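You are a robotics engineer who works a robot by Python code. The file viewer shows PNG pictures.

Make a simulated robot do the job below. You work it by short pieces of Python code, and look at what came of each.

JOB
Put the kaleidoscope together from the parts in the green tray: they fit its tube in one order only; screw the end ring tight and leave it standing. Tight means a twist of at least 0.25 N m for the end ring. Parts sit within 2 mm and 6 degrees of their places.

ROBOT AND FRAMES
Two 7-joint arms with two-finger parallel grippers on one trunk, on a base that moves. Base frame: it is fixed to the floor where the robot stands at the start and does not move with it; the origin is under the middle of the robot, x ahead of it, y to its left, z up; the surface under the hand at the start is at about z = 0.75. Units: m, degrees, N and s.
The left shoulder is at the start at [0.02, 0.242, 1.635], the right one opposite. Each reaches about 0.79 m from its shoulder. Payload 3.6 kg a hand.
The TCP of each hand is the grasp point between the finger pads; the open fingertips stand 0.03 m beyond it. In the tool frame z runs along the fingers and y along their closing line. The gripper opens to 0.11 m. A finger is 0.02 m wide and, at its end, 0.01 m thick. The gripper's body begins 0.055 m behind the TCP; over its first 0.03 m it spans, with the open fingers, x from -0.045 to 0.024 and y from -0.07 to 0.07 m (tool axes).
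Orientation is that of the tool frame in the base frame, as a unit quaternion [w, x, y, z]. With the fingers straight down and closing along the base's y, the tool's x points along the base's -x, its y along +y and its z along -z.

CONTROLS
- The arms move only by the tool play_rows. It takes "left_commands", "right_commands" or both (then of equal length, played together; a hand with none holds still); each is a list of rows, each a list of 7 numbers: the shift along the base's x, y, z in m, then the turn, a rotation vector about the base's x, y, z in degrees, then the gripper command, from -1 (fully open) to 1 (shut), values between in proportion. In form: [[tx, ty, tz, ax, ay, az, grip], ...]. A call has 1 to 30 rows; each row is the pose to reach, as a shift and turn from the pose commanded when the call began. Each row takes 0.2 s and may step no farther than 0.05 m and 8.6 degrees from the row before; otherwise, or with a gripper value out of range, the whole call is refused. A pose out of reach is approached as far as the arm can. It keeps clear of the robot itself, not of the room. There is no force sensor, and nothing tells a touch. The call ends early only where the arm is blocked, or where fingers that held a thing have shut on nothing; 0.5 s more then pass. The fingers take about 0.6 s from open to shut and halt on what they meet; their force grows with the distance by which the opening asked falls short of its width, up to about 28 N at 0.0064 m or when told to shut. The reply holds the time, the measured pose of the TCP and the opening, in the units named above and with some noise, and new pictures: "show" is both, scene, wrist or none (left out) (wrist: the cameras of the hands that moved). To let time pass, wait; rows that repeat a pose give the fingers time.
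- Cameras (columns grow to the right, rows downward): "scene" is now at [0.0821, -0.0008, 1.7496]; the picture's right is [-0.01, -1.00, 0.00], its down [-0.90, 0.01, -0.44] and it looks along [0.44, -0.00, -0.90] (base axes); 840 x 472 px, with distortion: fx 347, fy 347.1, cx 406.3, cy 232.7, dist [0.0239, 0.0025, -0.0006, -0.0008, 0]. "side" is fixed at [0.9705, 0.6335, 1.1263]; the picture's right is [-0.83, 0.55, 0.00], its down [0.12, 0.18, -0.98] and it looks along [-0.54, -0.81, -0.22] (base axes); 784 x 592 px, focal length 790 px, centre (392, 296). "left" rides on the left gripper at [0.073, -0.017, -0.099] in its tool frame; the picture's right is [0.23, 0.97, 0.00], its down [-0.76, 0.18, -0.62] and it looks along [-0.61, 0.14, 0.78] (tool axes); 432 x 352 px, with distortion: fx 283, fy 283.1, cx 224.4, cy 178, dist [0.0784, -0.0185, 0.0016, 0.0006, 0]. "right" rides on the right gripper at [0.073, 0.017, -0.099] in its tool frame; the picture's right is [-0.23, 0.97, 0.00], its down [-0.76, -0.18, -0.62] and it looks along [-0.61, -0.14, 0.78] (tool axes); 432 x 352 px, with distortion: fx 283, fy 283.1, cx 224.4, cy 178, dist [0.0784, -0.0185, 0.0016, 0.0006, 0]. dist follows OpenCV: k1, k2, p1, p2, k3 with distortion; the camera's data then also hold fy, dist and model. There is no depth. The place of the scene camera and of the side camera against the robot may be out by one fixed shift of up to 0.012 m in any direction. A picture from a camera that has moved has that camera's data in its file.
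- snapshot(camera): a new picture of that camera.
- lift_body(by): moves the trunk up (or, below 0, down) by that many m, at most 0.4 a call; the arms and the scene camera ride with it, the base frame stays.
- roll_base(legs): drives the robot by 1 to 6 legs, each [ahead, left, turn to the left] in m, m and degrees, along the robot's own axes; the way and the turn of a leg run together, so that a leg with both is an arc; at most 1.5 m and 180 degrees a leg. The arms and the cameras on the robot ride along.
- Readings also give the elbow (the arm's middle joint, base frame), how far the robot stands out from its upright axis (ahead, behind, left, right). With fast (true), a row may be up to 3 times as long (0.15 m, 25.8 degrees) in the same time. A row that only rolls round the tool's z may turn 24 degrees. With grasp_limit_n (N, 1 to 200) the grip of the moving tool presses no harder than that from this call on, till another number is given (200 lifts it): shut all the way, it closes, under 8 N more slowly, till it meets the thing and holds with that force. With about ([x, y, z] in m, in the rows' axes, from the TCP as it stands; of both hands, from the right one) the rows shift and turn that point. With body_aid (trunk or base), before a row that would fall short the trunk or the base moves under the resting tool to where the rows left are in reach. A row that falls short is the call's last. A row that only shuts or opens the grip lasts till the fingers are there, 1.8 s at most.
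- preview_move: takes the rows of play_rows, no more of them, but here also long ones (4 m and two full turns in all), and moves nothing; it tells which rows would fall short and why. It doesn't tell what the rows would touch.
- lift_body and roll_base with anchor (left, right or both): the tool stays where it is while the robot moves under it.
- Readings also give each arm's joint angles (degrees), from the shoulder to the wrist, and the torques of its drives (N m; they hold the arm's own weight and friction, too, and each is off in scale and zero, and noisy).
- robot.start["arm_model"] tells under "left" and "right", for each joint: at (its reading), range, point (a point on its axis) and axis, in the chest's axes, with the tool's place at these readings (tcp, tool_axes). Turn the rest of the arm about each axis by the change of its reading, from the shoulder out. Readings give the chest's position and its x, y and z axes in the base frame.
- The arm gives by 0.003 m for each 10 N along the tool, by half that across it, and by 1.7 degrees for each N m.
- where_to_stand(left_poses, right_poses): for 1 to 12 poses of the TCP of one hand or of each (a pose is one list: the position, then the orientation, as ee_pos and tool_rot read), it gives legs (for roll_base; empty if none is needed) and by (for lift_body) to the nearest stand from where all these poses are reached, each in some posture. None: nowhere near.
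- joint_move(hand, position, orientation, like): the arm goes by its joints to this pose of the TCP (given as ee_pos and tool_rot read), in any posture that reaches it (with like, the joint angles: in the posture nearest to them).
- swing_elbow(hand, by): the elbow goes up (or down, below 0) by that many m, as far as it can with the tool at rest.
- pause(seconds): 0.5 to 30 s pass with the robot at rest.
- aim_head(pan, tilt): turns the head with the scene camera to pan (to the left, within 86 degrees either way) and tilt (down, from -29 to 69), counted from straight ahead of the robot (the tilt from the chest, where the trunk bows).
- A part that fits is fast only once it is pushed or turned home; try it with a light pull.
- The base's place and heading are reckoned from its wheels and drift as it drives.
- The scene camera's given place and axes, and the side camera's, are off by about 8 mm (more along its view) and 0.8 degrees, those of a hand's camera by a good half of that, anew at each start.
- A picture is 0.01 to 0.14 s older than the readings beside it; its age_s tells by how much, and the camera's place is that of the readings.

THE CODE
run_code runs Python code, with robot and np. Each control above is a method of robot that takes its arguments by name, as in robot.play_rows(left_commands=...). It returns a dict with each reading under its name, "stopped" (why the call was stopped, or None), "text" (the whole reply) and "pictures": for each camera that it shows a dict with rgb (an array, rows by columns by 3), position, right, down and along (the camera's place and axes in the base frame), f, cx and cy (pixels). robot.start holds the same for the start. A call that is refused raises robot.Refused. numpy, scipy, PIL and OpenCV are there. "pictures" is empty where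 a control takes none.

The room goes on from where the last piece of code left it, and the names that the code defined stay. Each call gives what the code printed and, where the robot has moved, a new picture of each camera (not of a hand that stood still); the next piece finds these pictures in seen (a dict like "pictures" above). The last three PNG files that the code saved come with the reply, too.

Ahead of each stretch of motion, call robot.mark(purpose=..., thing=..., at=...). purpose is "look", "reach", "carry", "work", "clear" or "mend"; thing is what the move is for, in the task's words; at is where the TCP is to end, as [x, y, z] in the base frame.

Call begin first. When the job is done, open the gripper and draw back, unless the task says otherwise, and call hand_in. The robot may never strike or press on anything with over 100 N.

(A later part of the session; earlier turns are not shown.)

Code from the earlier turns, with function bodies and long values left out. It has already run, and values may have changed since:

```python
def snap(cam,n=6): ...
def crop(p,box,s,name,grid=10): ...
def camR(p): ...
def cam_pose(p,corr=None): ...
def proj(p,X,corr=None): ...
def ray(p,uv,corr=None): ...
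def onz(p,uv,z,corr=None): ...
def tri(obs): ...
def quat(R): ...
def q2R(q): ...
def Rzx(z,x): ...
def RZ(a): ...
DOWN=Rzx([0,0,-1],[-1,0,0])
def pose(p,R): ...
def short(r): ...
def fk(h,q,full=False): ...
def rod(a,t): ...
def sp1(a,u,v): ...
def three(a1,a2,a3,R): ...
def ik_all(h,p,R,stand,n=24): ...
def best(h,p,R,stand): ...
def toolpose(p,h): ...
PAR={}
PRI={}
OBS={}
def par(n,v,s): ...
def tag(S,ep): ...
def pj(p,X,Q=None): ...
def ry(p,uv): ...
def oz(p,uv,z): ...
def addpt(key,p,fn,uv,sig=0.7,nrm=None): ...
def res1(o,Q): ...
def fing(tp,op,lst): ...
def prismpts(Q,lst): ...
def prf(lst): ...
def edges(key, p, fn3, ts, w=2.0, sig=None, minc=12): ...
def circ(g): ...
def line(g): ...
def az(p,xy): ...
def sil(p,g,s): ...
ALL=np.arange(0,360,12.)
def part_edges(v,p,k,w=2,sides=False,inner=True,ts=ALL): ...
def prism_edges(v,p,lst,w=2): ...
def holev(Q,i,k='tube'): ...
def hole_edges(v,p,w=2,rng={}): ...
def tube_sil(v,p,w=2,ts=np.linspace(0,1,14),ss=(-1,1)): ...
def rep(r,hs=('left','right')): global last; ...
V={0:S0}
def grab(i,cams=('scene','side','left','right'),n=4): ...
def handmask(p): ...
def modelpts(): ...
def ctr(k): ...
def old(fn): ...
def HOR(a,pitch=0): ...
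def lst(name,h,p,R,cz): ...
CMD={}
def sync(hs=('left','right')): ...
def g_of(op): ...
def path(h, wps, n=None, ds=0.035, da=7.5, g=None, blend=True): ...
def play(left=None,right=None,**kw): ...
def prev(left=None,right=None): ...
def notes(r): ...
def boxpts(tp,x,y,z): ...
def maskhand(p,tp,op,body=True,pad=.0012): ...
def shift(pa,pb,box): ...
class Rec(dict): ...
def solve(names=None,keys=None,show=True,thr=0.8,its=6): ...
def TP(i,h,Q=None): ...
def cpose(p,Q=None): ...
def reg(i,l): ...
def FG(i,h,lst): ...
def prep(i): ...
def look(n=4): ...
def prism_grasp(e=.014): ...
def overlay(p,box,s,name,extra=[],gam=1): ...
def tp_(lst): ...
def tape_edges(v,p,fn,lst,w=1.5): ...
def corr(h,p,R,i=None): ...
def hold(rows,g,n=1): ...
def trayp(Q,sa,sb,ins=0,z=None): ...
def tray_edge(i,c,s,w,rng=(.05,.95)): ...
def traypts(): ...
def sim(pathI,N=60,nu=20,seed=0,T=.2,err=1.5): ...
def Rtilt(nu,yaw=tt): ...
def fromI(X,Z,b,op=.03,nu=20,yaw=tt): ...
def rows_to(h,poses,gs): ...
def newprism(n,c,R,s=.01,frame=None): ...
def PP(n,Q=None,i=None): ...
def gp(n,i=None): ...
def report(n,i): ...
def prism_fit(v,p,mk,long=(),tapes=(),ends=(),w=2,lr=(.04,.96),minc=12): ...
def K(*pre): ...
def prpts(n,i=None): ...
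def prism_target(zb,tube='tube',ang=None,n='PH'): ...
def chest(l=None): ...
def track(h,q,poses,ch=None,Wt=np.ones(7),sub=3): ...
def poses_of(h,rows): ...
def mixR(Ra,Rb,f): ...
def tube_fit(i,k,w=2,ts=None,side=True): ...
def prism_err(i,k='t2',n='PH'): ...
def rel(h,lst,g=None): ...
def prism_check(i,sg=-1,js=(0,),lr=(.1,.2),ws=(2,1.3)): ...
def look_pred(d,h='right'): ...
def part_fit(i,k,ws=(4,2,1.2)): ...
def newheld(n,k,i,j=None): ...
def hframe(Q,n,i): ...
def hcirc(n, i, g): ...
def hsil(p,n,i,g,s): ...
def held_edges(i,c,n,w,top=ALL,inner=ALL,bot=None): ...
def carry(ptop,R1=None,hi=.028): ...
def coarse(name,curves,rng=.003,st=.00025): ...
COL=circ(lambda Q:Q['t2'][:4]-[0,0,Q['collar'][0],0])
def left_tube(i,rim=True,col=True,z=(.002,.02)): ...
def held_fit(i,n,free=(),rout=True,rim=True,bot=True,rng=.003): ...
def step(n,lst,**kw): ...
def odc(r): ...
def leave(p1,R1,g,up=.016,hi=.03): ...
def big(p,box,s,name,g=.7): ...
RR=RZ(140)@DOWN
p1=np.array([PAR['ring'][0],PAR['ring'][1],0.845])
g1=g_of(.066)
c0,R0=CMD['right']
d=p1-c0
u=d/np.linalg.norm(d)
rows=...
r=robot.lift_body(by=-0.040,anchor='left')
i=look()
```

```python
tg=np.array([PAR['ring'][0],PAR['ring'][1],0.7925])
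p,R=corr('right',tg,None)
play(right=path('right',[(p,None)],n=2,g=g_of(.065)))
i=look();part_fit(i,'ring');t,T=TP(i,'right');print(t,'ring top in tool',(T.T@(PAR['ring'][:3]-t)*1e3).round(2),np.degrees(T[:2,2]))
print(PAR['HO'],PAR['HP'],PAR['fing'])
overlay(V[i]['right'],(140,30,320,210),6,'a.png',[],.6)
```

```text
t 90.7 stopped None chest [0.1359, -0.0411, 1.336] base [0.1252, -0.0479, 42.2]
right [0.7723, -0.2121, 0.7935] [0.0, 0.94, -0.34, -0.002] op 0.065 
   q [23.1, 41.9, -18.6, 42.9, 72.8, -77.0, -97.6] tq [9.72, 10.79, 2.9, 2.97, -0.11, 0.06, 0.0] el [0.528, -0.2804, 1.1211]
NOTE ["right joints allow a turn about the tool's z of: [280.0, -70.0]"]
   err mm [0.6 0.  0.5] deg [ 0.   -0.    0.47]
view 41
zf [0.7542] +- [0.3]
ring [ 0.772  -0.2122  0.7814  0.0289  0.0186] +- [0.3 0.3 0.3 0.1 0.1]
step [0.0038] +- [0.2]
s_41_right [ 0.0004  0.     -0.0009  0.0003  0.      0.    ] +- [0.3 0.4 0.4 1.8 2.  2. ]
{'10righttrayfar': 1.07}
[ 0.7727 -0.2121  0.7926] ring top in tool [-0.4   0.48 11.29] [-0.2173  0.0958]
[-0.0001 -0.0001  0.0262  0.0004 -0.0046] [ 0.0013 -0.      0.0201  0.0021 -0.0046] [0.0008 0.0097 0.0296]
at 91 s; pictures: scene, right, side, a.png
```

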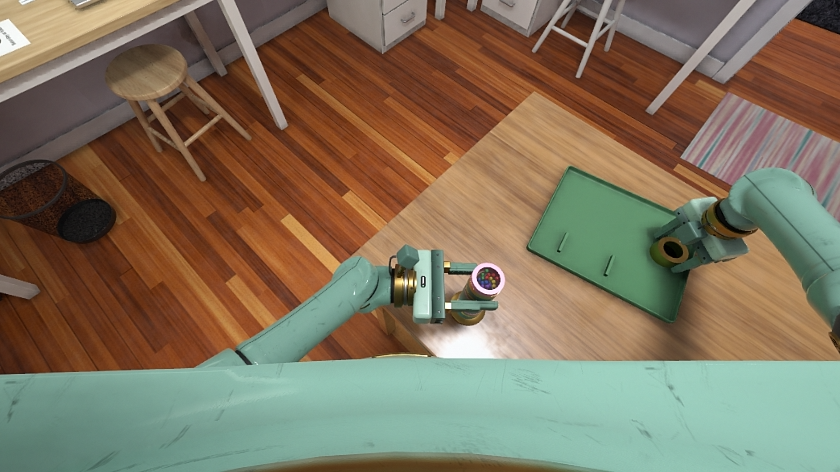

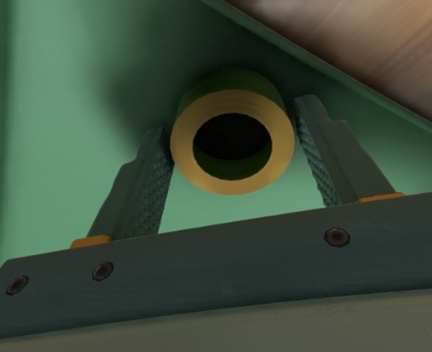

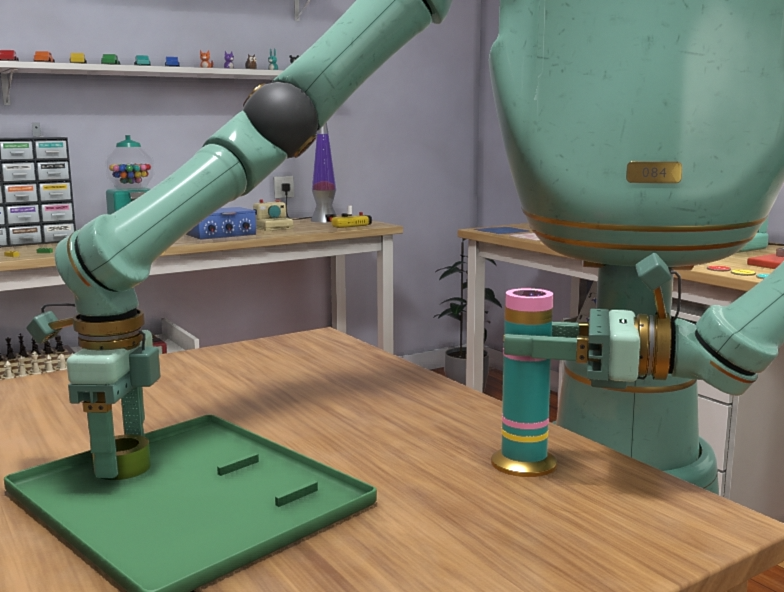

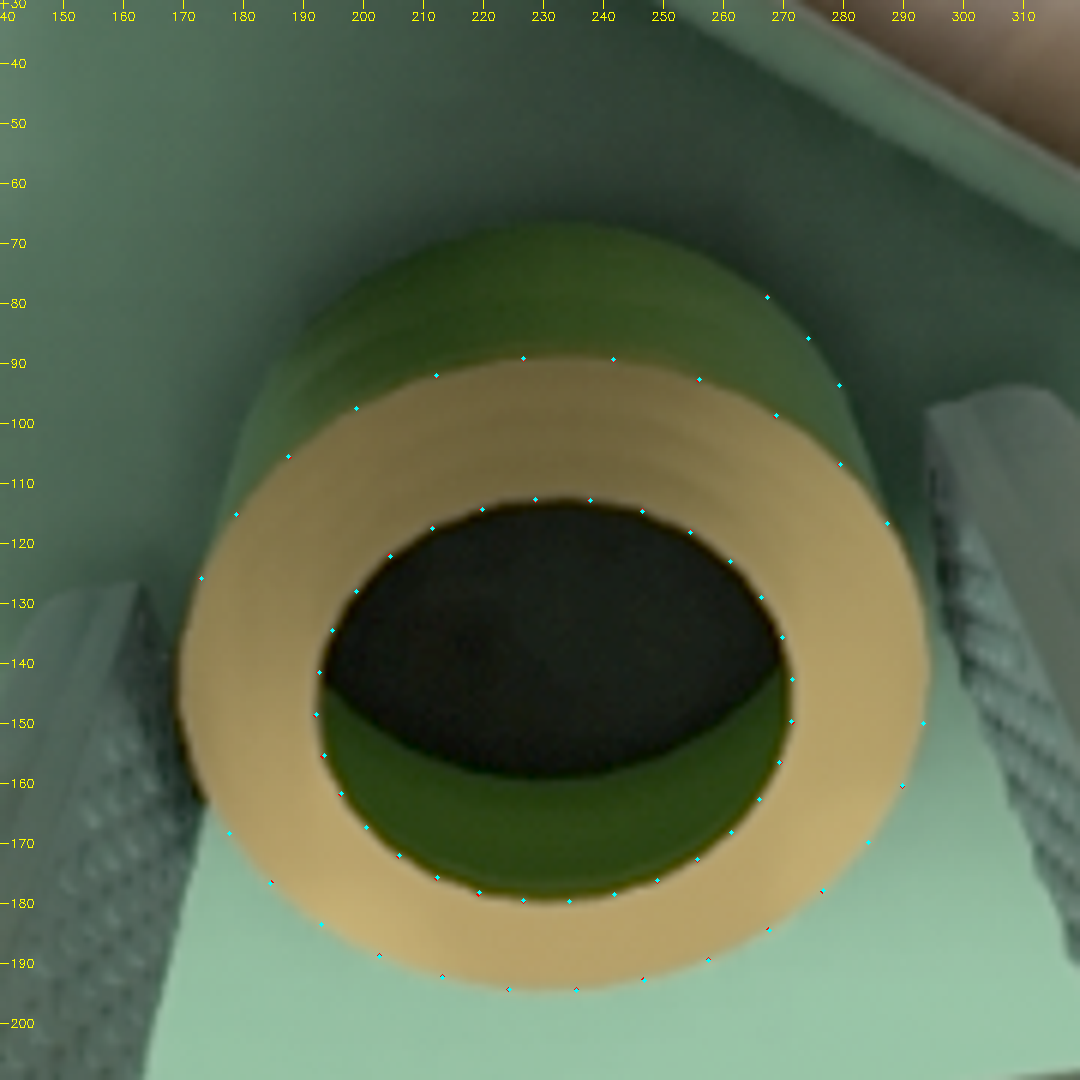

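```python
play(right=[[0,0,0,0,0,0,g_of(.048)]]*3)
assert 0.053<last['right_opening']<0.059
robot.mark(purpose='carry',thing='end ring onto the tube',at=[0.408,0.029,0.962])
r=robot.lift_body(by=0.052,anchor='left');rep(r);notes(r);sync(['right'])
i=look()
par('HR',[-.0004,0,.0113,0,0],[.002,.001,.001,.01,.01]);par('d_HR',[PAR['ring'][3],PAR['ring'][4],.0271],[.0001,.0001,.0003])
for w in (3,1.5):
    held_edges(i,'right','HR',w,bot=np.arange(-60,61,6));solve(['HR','d_HR'],K('%dright'%i))
overlay(V[i]['right'],(140,30,320,210),6,'a.png',[],.6)
print(shift(V[39]['side'],V[i]['side'],(495,285,560,325)),shift(V[39]['side'],V[i]['side'],(485,410,560,480)))
```

```text
t 91.6 stopped None chest [0.136, -0.041, 1.336] base [0.1252, -0.0479, 42.2]
right [0.7736, -0.2126, 0.793] [0.0, 0.94, -0.34, -0.001] op 0.0557 
   q [22.9, 41.9, -18.5, 43.1, 72.9, -77.1, -97.4] tq [9.22, 10.5, 2.83, 3.52, -0.08, 0.04, 0.06] el [0.5302, -0.283, 1.1207]
NOTE ["right joints allow a turn about the tool's z of: [280.0, -70.0]"]
   err mm [ 1.9 -0.5  0. ] deg [-0.04 -0.11  0.47]
t 93.1 stopped None chest [0.1308, -0.0467, 1.3886] base [0.1252, -0.0479, 42.2]
left [0.4023, 0.0338, 0.8931] [0.3, 0.64, -0.296, 0.642] op 0.0472 
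   q [11.5, -4.3, -41.2, 43.2, 138.4, -72.4, 67.5] tq [6.81, -4.34, -0.73, 5.4, 0.36, -0.24, 0.22] el [0.0675, 0.1629, 1.0874]
right [0.7735, -0.2121, 0.8444] [0.0, 0.939, -0.344, -0.001] op 0.0557 
   q [23.7, 39.5, -14.7, 39.8, 69.0, -77.7, -99.1] tq [9.3, 11.16, 2.66, 3.81, 0.02, -0.08, 0.07] el [0.5245, -0.2751, 1.1716]
view 42
HR [-0.0001  0.      0.0112  0.001   0.0003] +- [0.2 0.1 0.4 5.3 4.4]
d_HR [0.0289 0.0187 0.0272] +- [0.1 0.1 0.3]
{}
HR [-0.0001  0.0001  0.0112  0.002   0.0009] +- [0.2 0.1 0.4 5.3 4.4]
d_HR [0.0289 0.0187 0.0272] +- [0.1 0.1 0.3]
{}
(array([-0.61, -0.25]), 0.995) (array([ 0.08, -0.18]), 0.993)
at 93 s; pictures: scene, right, left, side, a.png
```

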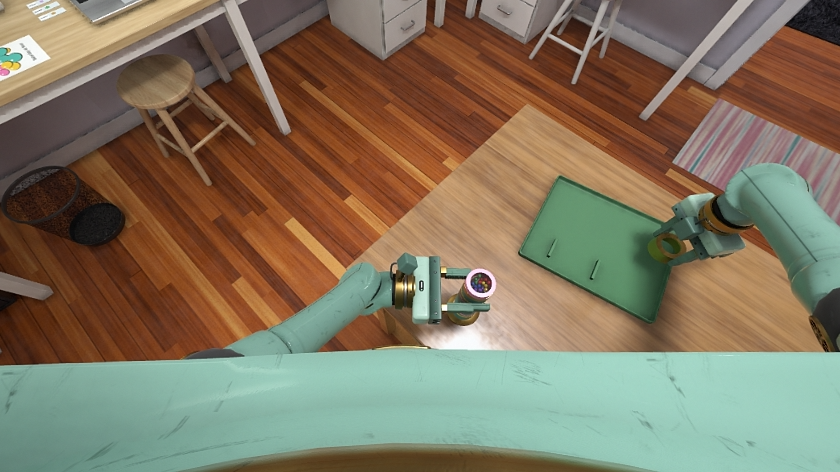

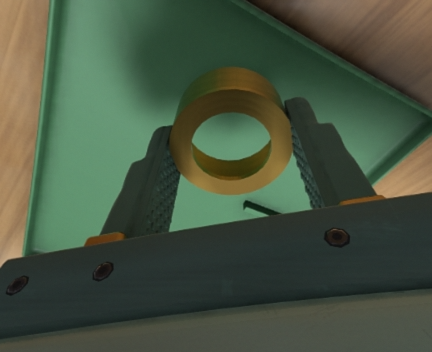

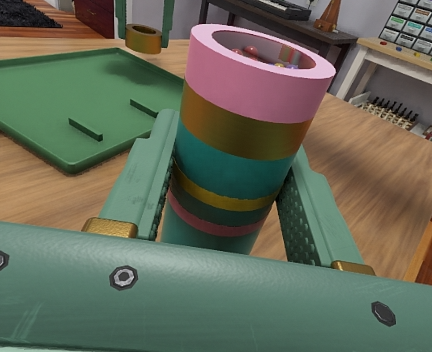

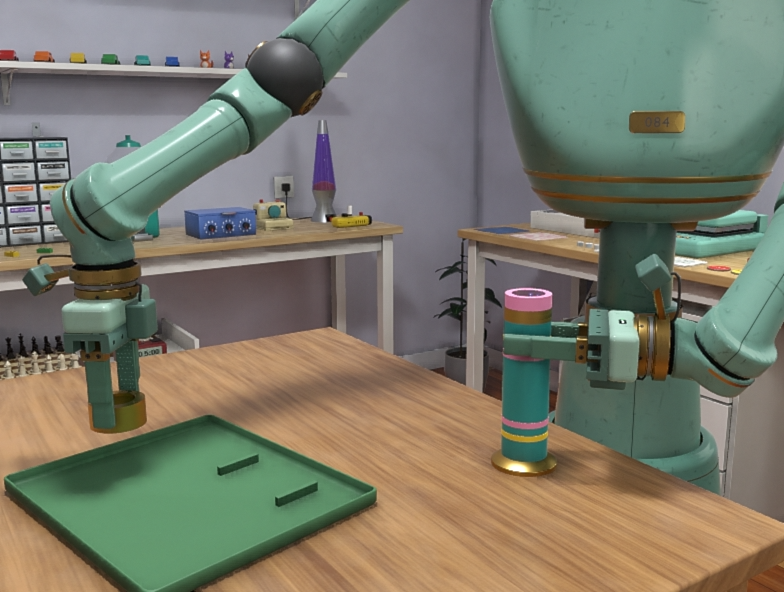

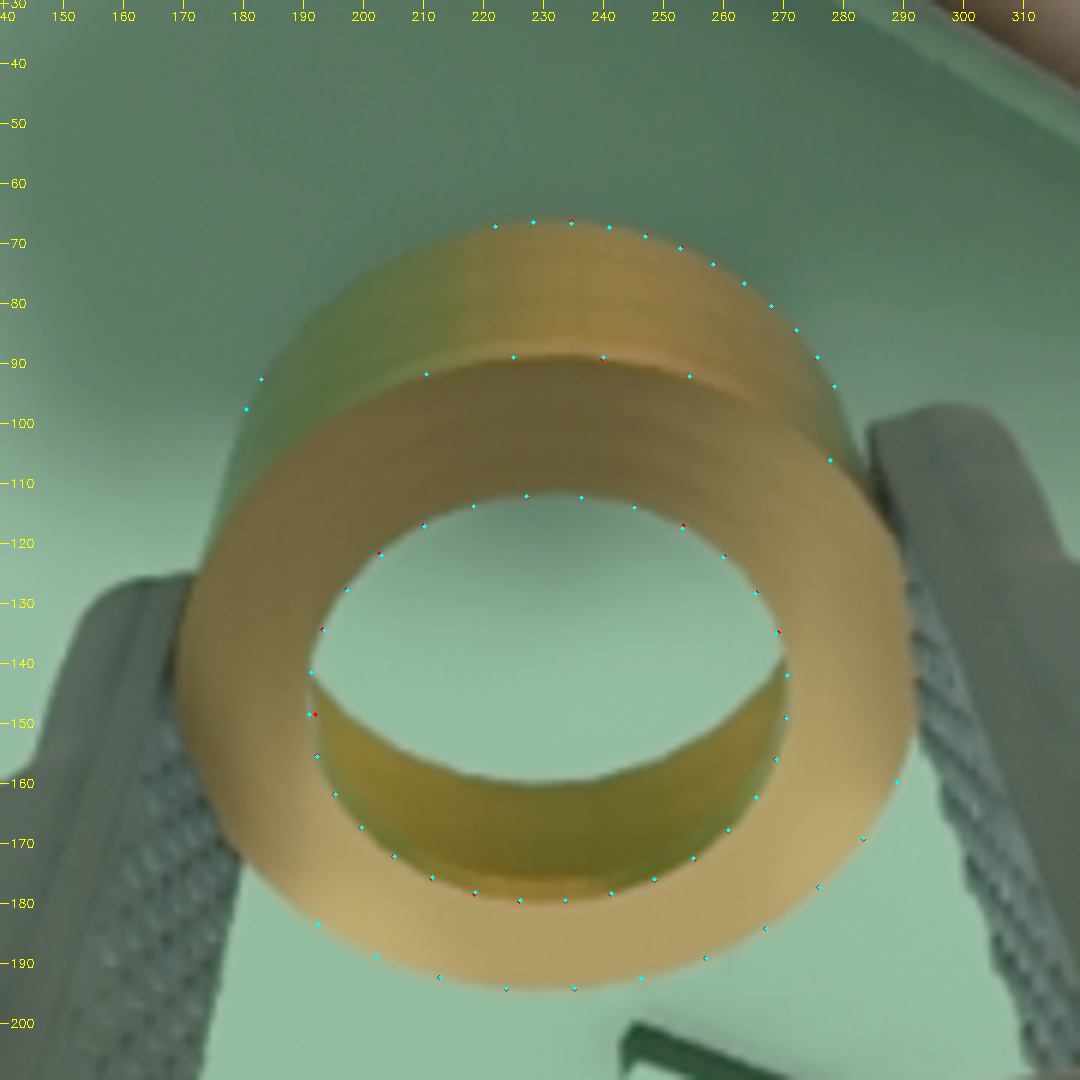

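```python
for b in [(335,5,430,90),(2,2,100,30),(20,90,140,180),(175,25,340,200)]: print(b,shift(V[39]['left'],V[42]['left'],b))
# seated cell, relative to the tube's rim centre
par('cell',[0,0,.0141],[.001,.001,.0005])
CT=circ(lambda Q:(*(Q['t2'][:3]+Q['cell']),Q['d_HP'][0]));CI=circ(lambda Q:(*(Q['t2'][:3]+Q['cell']),Q['d_HP'][1]))
left_tube(38,rim=False);PRI['s_38_right'][1][:3]=.002
for w in (3,1.3):
    for c in ('left','right'):
        edges('38%scello'%c,V[38][c],CT,ALL,w);edges('38%scelli'%c,V[38][c],CI,ALL,w)
    edges('38rightcol',V[38]['right'],COL,az(V[38]['right'],PAR['t2'])+np.arange(-55,56,5),w)
    solve(['cell','s_38_right','s_38_left'],K('38left','38right'))
RS=RZ(310)@DOWN
ptop=np.array([0.4087,0.0277,0.928+.0142+.0384+.0045])
c0,R0=CMD['right'];d=ptop-c0;d[2]=0;u=d/np.linalg.norm(d)
Y=lambda f:RZ(140+170*f)@DOWN
rows=path('right',[(c0+u*.05+[0,0,.045],Y(.18)),(c0+u*.19+[0,0,.115],Y(.5)),(ptop-u*.10+[0,0,.009],Y(.80)),(ptop-u*.008+[0,0,.010],Y(.985)),(ptop,RS)],ds=.03,da=8.3)
print(len(rows))
tr=track('right',np.array(last['right_joint angles']),poses_of('right',rows))
for (q,E),(p,R) in zip(tr,poses_of('right',rows)): print(q.round(0),E.round(2),((p-ptop)*1e3).round(0))
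prev(right=rows)
```

```text
(335, 5, 430, 90) (array([-0.76,  1.53]), 0.987)
(2, 2, 100, 30) (array([0.1 , 2.29]), 0.988)
(20, 90, 140, 180) (array([-0.41,  1.47]), 0.996)
(175, 25, 340, 200) (array([-0.29, -0.35]), 0.972)
cell [-0.0003  0.0005  0.0142] +- [0.1 0.1 0.1]
{'38rightcol': 0.91}
cell [-0.0003  0.0005  0.0142] +- [0.1 0.1 0.1]
{}
22
[  22.   40.  -15.   45.   70.  -80. -100.] [ 0.52 -0.28  1.17] [ 359. -236. -135.]
[  17.   42.  -15.   54.   72.  -83. -101.] [ 0.51 -0.3   1.17] [ 348. -229. -123.]
[  14.   44.  -15.   62.   74.  -86. -103.] [ 0.51 -0.32  1.17] [ 337. -222. -111.]
[  11.   46.  -16.   68.   75.  -88. -106.] [ 0.5  -0.33  1.17] [ 325. -214.  -99.]
[   9.   48.  -16.   75.   76.  -90. -108.] [ 0.5  -0.34  1.18] [ 310. -204.  -88.]
[   7.   49.  -17.   82.   77.  -92. -110.] [ 0.5  -0.35  1.18] [ 293. -193.  -78.]
[   5.   51.  -18.   88.   78.  -94. -113.] [ 0.5  -0.36  1.18] [ 275. -181.  -67.]
[   4.   52.  -19.   93.   79.  -95. -115.] [ 0.5  -0.36  1.19] [ 258. -169.  -57.]
[   4.   53.  -21.   98.   80.  -97. -118.] [ 0.5  -0.37  1.19] [ 240. -158.  -46.]
[   4.   53.  -22.  103.   80. -100. -120.] [ 0.5  -0.37  1.19] [ 223. -146.  -36.]
[   4.   53.  -24.  107.   81. -102. -123.] [ 0.5  -0.37  1.19] [ 205. -135.  -27.]
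[   5.   53.  -26.  111.   81. -105. -126.] [ 0.5  -0.36  1.19] [ 186. -122.  -20.]
[   6.   52.  -29.  114.   81. -107. -128.] [ 0.5  -0.36  1.19] [ 166. -109.  -14.]
[   8.   51.  -32.  117.   81. -111. -131.] [ 0.5  -0.35  1.18] [146. -96.  -9.]
[  10.   49.  -35.  120.   82. -114. -134.] [ 0.5  -0.34  1.18] [127. -83.  -3.]
[  12.   47.  -38.  122.   82. -117. -136.] [ 0.5  -0.33  1.17] [107. -70.   2.]
[  14.   45.  -41.  124.   83. -121. -138.] [ 0.5  -0.32  1.16] [ 88. -58.   7.]
[  15.   42.  -45.  125.   84. -124. -141.] [ 0.5  -0.3   1.16] [ 68. -45.   9.]
[  17.   39.  -48.  125.   84. -127. -144.] [ 0.49 -0.29  1.15] [ 48. -31.   9.]
[  19.   36.  -52.  125.   84. -130. -147.] [ 0.49 -0.27  1.14] [ 28. -18.  10.]
[  20.   33.  -55.  125.   83. -132. -152.] [ 0.48 -0.26  1.13] [ 9. -6.  7.]
[  19.   31.  -56.  123.   81. -132. -155.] [ 0.48 -0.25  1.13] [-0.  0. -0.]
every row is in reach
at 93 s; pictures: scene, side
```

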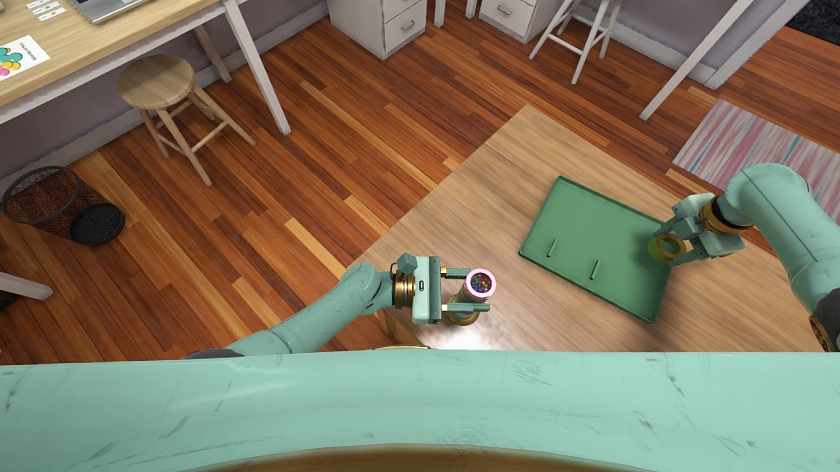

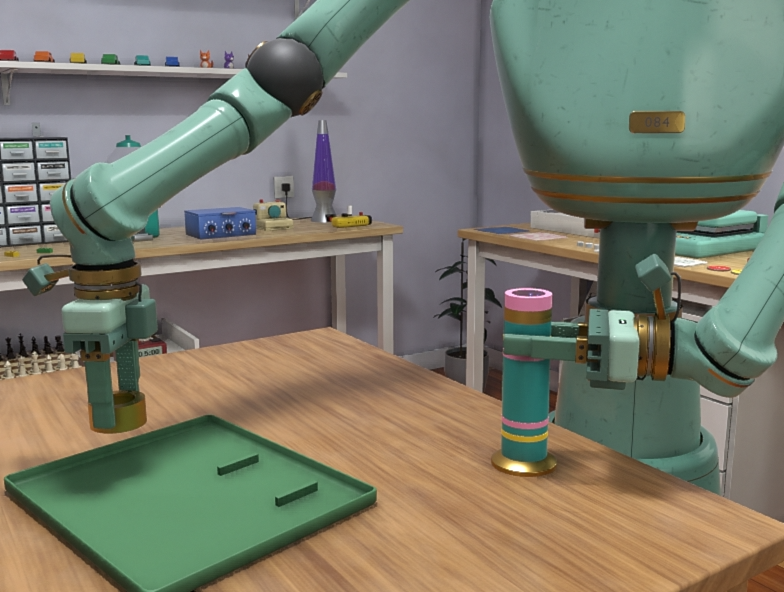

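```python
ptop=np.array([0.4096,0.0278,0.928+.0142+.0384+.0045])
rows=path('right',[(c0+u*.05+[0,0,.045],Y(.18)),(c0+u*.19+[0,0,.115],Y(.5)),(ptop-u*.10+[0,0,.009],Y(.80)),(ptop-u*.006+[0,0,.010],Y(.985)),(ptop,RS)],ds=.03,da=8.3)
play(right=rows)
i=look();print(TP(i,'right'))
ex=[hcirc('HR',i,lambda Q:(Q['d_HR'][0],Q['d_HR'][2]))(PAR,np.arange(0,360,10.)),CT(PAR,np.arange(0,360,10.))]
left_tube(i,rim=False)
overlay(V[i]['left'],(150,0,370,170),5,'a.png',ex,.7);overlay(V[i]['right'],(140,20,320,200),6,'b.png',ex,.7);overlay(V[i]['side'],(485,245,575,335),12,'c.png',ex,.7)
```

```text
t 98.0 stopped None chest [0.1305, -0.0466, 1.3889] base [0.1252, -0.0479, 42.2]
right [0.4088, 0.0281, 0.9874] [-0.001, 0.418, 0.908, -0.001] op 0.0557 
   q [19.7, 31.4, -56.3, 123.8, 81.9, -132.0, -154.5] tq [6.68, 1.58, 3.53, 5.47, -0.07, 0.07, -0.01] el [0.4777, -0.2454, 1.1315]
NOTE ["right joints allow a turn about the tool's z of: [290.0, -20.0]"]
   err mm [-0.8  0.3  2.3] deg [-0.06  0.15  0.56]
view 43
(array([0.4088, 0.0281, 0.9874]), array([[-0.6503,  0.7597, -0.0027],
       [ 0.7597,  0.6503, -0.001 ],
       [ 0.001 , -0.0027, -1.    ]]))
at 98 s; pictures: scene, right, left, side, a.png, b.png, c.png
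```

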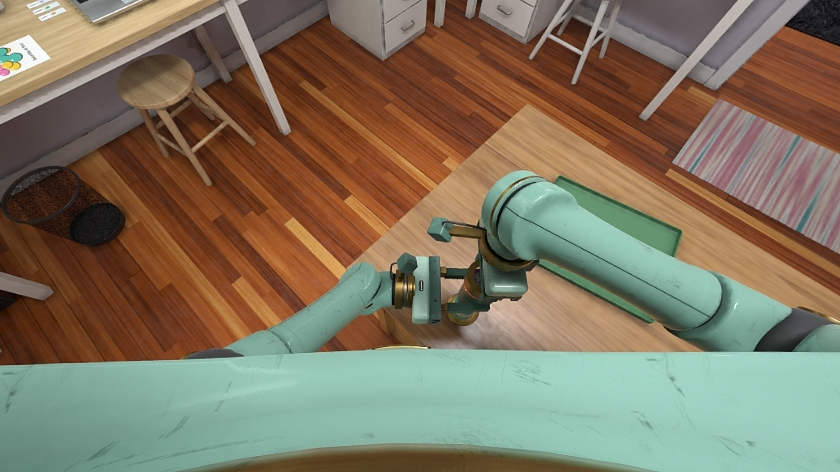

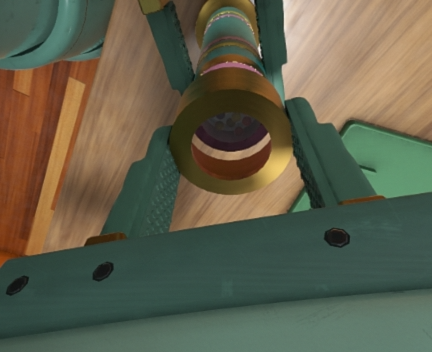

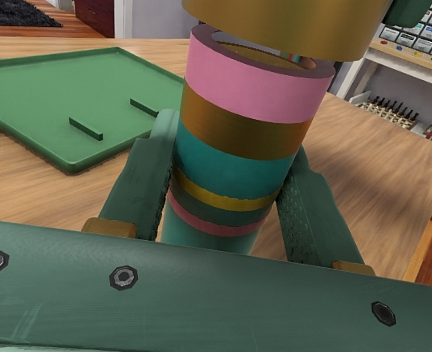

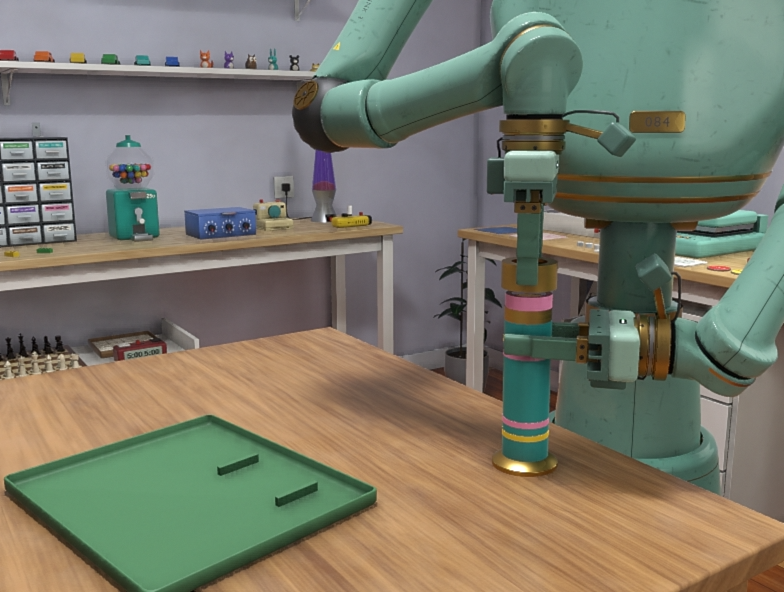

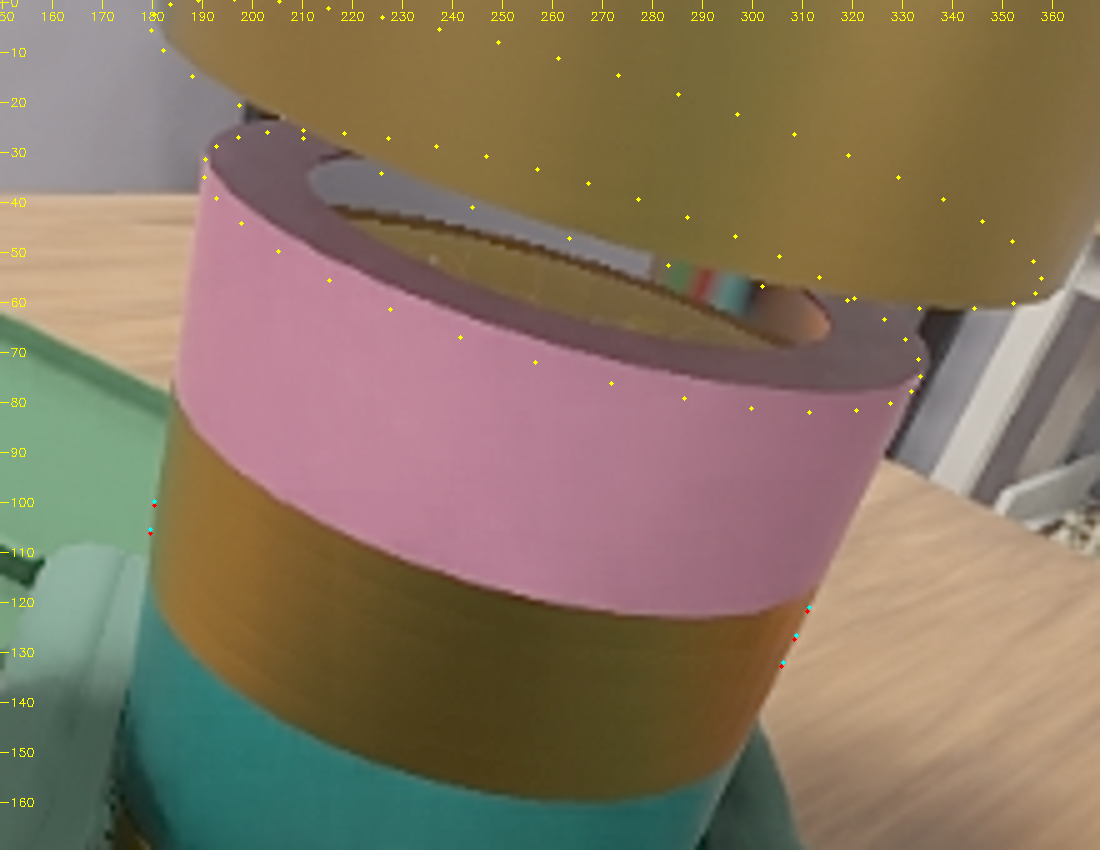

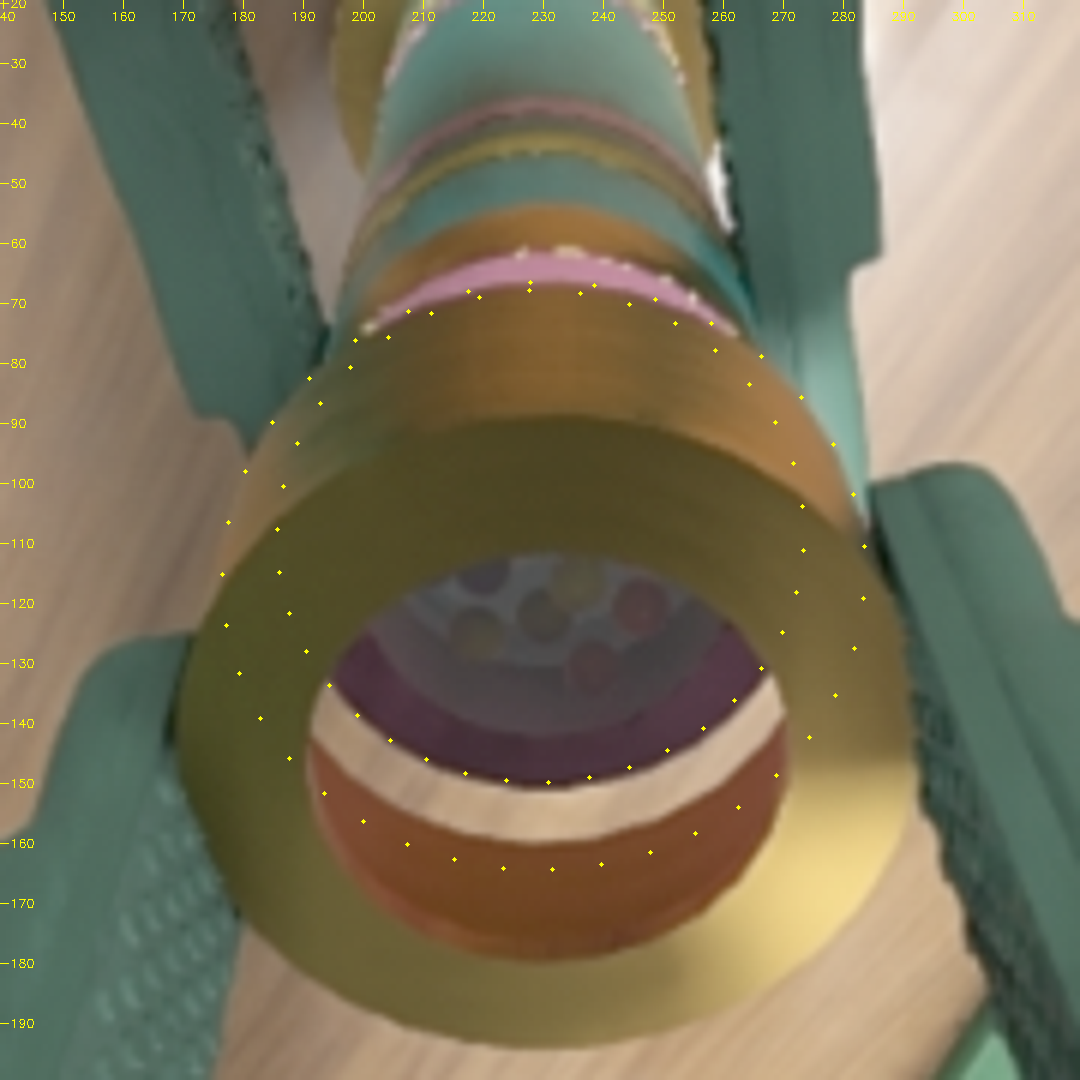

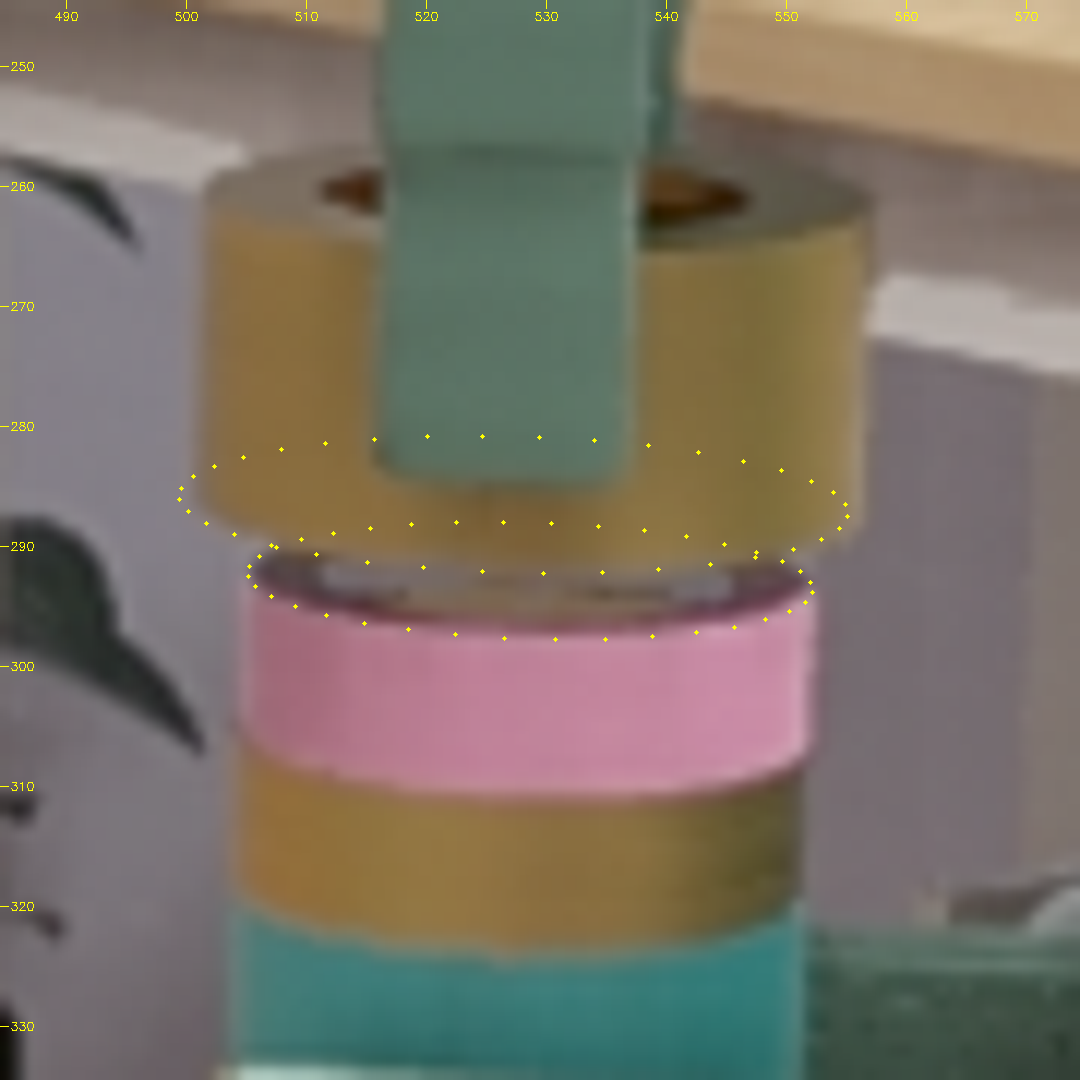

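```python
RB=lambda i:hcirc('HR',i,lambda Q:(Q['d_HR'][0],Q['d_HR'][2]))
def rsil(i,p,s,a=.05,b=.95):
    def g(Q):
        c,R=hframe(Q,'HR',i);h=Q['d_HR'][2];m=c+R[:,2]*h*(a+b)/2
        return (m[0],m[1],c[2]-h*a,c[2]-h*b,Q['d_HR'][0])
    return sil(p,g,s)
def side_off(i,z=(.016,.024)):
    p=V[i]['side'];out=[]
    for nm,f in (('ring',lambda s:rsil(i,p,s,.2,.9)),('tube',lambda s:sil(p,lambda Q:(*Q['t2'][:2],Q['t2'][2]-z[0],Q['t2'][2]-z[1],Q['t2'][3]),s))):
        o=[]
        for s in (-1,1):
            n=edges('tmp',p,f(s),np.linspace(0,1,12),2.2,minc=8)
            if n: ob=OBS.pop('tmp');o.append(np.median((ob[2]-pj(p,ob[1](PAR)))[:,0]))
            else: o.append(np.nan)
        out.append(o)
    out=np.array(out);print('side px resid',out.round(2).tolist(),'ring-tube beyond model (px, + = toward left hand)',(out[0].mean()-out[1].mean()).round(2))
def ring_fit(i,rng=.003):
    L,R_=V[i]['left'],V[i]['right'];azl=az(L,PAR['t2']);azr=az(R_,PAR['t2'])
    c,R=hframe(PAR,'HR',i);zb=(c+R[:,2]*PAR['d_HR'][2]-PAR['t2'][:3])[2]
    left_tube(i,rim=False,col=zb>-.010,z=(max(.002,-zb+.004),.022))
    PRI['s_%d_right'%i][1][:3]=.002
    cv={'lb':(L,RB(i),azl+np.arange(-70,71,5)),'rc':(R_,COL,azr+np.arange(-45,46,5))}
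    if zb<.002: cv.pop('rc')
    if zb>.0145: cv['rcell']=(R_,CT,azr+180+np.arange(-40,41,5))
    cv['rcelli']=(R_,CI,azr+180+np.arange(-60,61,6))
    for s in (-1,1): cv['ls%d'%s]=(L,rsil(i,L,s,.74,.98),np.linspace(0,1,8))
    print('coarse',coarse('s_%d_right'%i,cv.values(),rng))
    for w in (1.8,1.2):
        if zb>.018: edges('%dleftcello'%i,L,CT,azl+np.arange(-90,91,6),w)
        for k,(p,fn,ts) in cv.items(): edges('%dh%s'%(i,k),p,fn,ts,w,minc=7)
        held_edges(i,'right','HR',1.5,bot=np.arange(-60,61,6))
        solve(['s_%d_right'%i,'s_%d_left'%i],K('%dleft'%i,'%dright'%i,'%dh'%i),show=False,its=4)
    c,R=hframe(PAR,'HR',i);e=(c+R[:,2]*PAR['d_HR'][2]-PAR['t2'][:3])*1e3
    print('ring bottom mm',e.round(2),'cell',(PAR['cell']*1e3).round(2),'tilt deg',np.degrees(R[:2,2]).round(2),'rms',{k:float(np.sqrt((res1(OBS[k],PAR)**2).mean()).round(2)) for k in K('%dleft'%i,'%dright'%i,'%dh'%i)})
    side_off(i,(.002,.013) if zb>0 else (max(.002,-zb+.002),.016))
    overlay(L,(150,0,370,170),5,'a.png',[],.7);overlay(R_,(140,20,320,200),6,'b.png',[],.7);return e
V[i]['T']['left']=TP(38,'left');PAR['s_43_left'][:]=0
for k in K('43left'): OBS.pop(k)
prep(i)
e=ring_fit(i)
```

```text
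coarse [-1.    0.25 -0.5 ]
ring bottom mm [-0.35 -0.67 20.38] cell [-0.32  0.46 14.2 ] tilt deg [-0.25 -0.12] rms {'43leftcollar': 0.09, '43leftsil-1': 0.13, '43leftsil1': 0.36, '43leftcello': 0.43, '43hlb': 0.27, '43hrc': 0.29, '43hrcell': 0.27, '43hrcelli': 0.19, '43hls1': 0.2, '43rightHRo': 0.1, '43rightHRi': 0.37, '43rightHRb': 0.13}
side px resid [[0.6, 0.37], [0.4, 0.37]] ring-tube beyond model (px, + = toward left hand) 0.1
at 98 s; pictures: a.png, b.png
```

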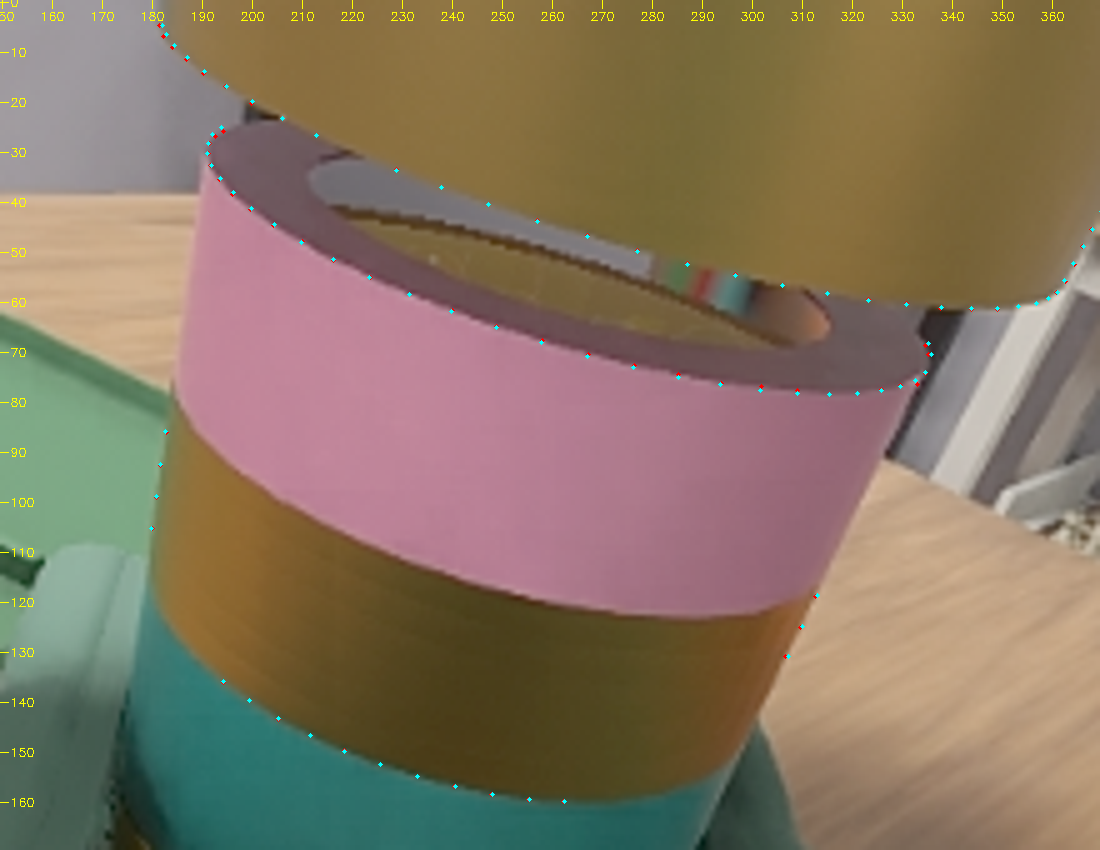

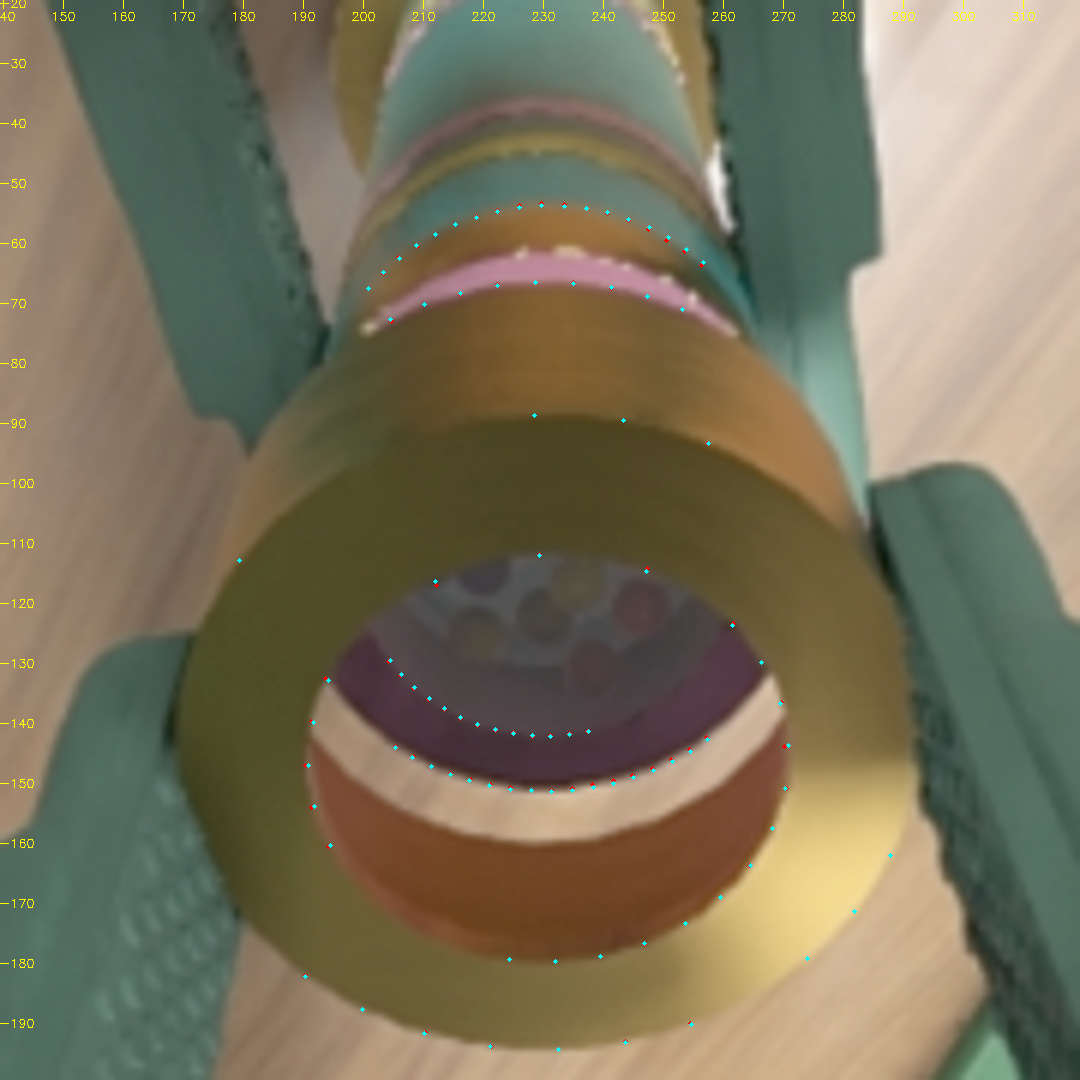

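```python
def rstep(lst):
    play(right=rel('right',lst));i=look_pred(lst[-1]);return i,ring_fit(i)
i,e=rstep([(.05,.3,-1.7),(.1,.6,-3.3),(.12,.85,-4.8)])
```

```text
t 99.1 stopped None chest [0.1305, -0.0465, 1.3889] base [0.1252, -0.0479, 42.2]
right [0.4074, 0.0287, 0.9815] [-0.001, 0.419, 0.908, -0.001] op 0.0557 
   q [19.1, 31.2, -56.2, 122.8, 80.2, -130.5, -156.0] tq [6.67, 1.67, 3.5, 5.16, -0.08, 0.06, 0.0] el [0.4771, -0.2507, 1.1289]
NOTE ["right joints allow a turn about the tool's z of: [250.0, -20.0]"]
   err mm [-2.3  0.1  1.2] deg [-0.06  0.15  0.46]
view 44
coarse [ 0.   -0.25 -1.  ]
ring bottom mm [-0.02 -0.22 14.35] cell [-0.32  0.46 14.2 ] tilt deg [-0.21 -0.21] rms {'44leftcollar': 0.16, '44leftsil-1': 0.31, '44leftsil1': 0.65, '44hlb': 0.29, '44hrc': 0.2, '44hrcell': 0.45, '44hrcelli': 0.11, '44hls-1': 0.22, '44hls1': 0.21, '44rightHRo': 0.08, '44rightHRi': 0.3, '44rightHRb': 0.56}
side px resid [[0.38, 0.35], [0.4, 0.36]] ring-tube beyond model (px, + = toward left hand) -0.02
at 99 s; pictures: scene, right, side, a.png, b.png
```

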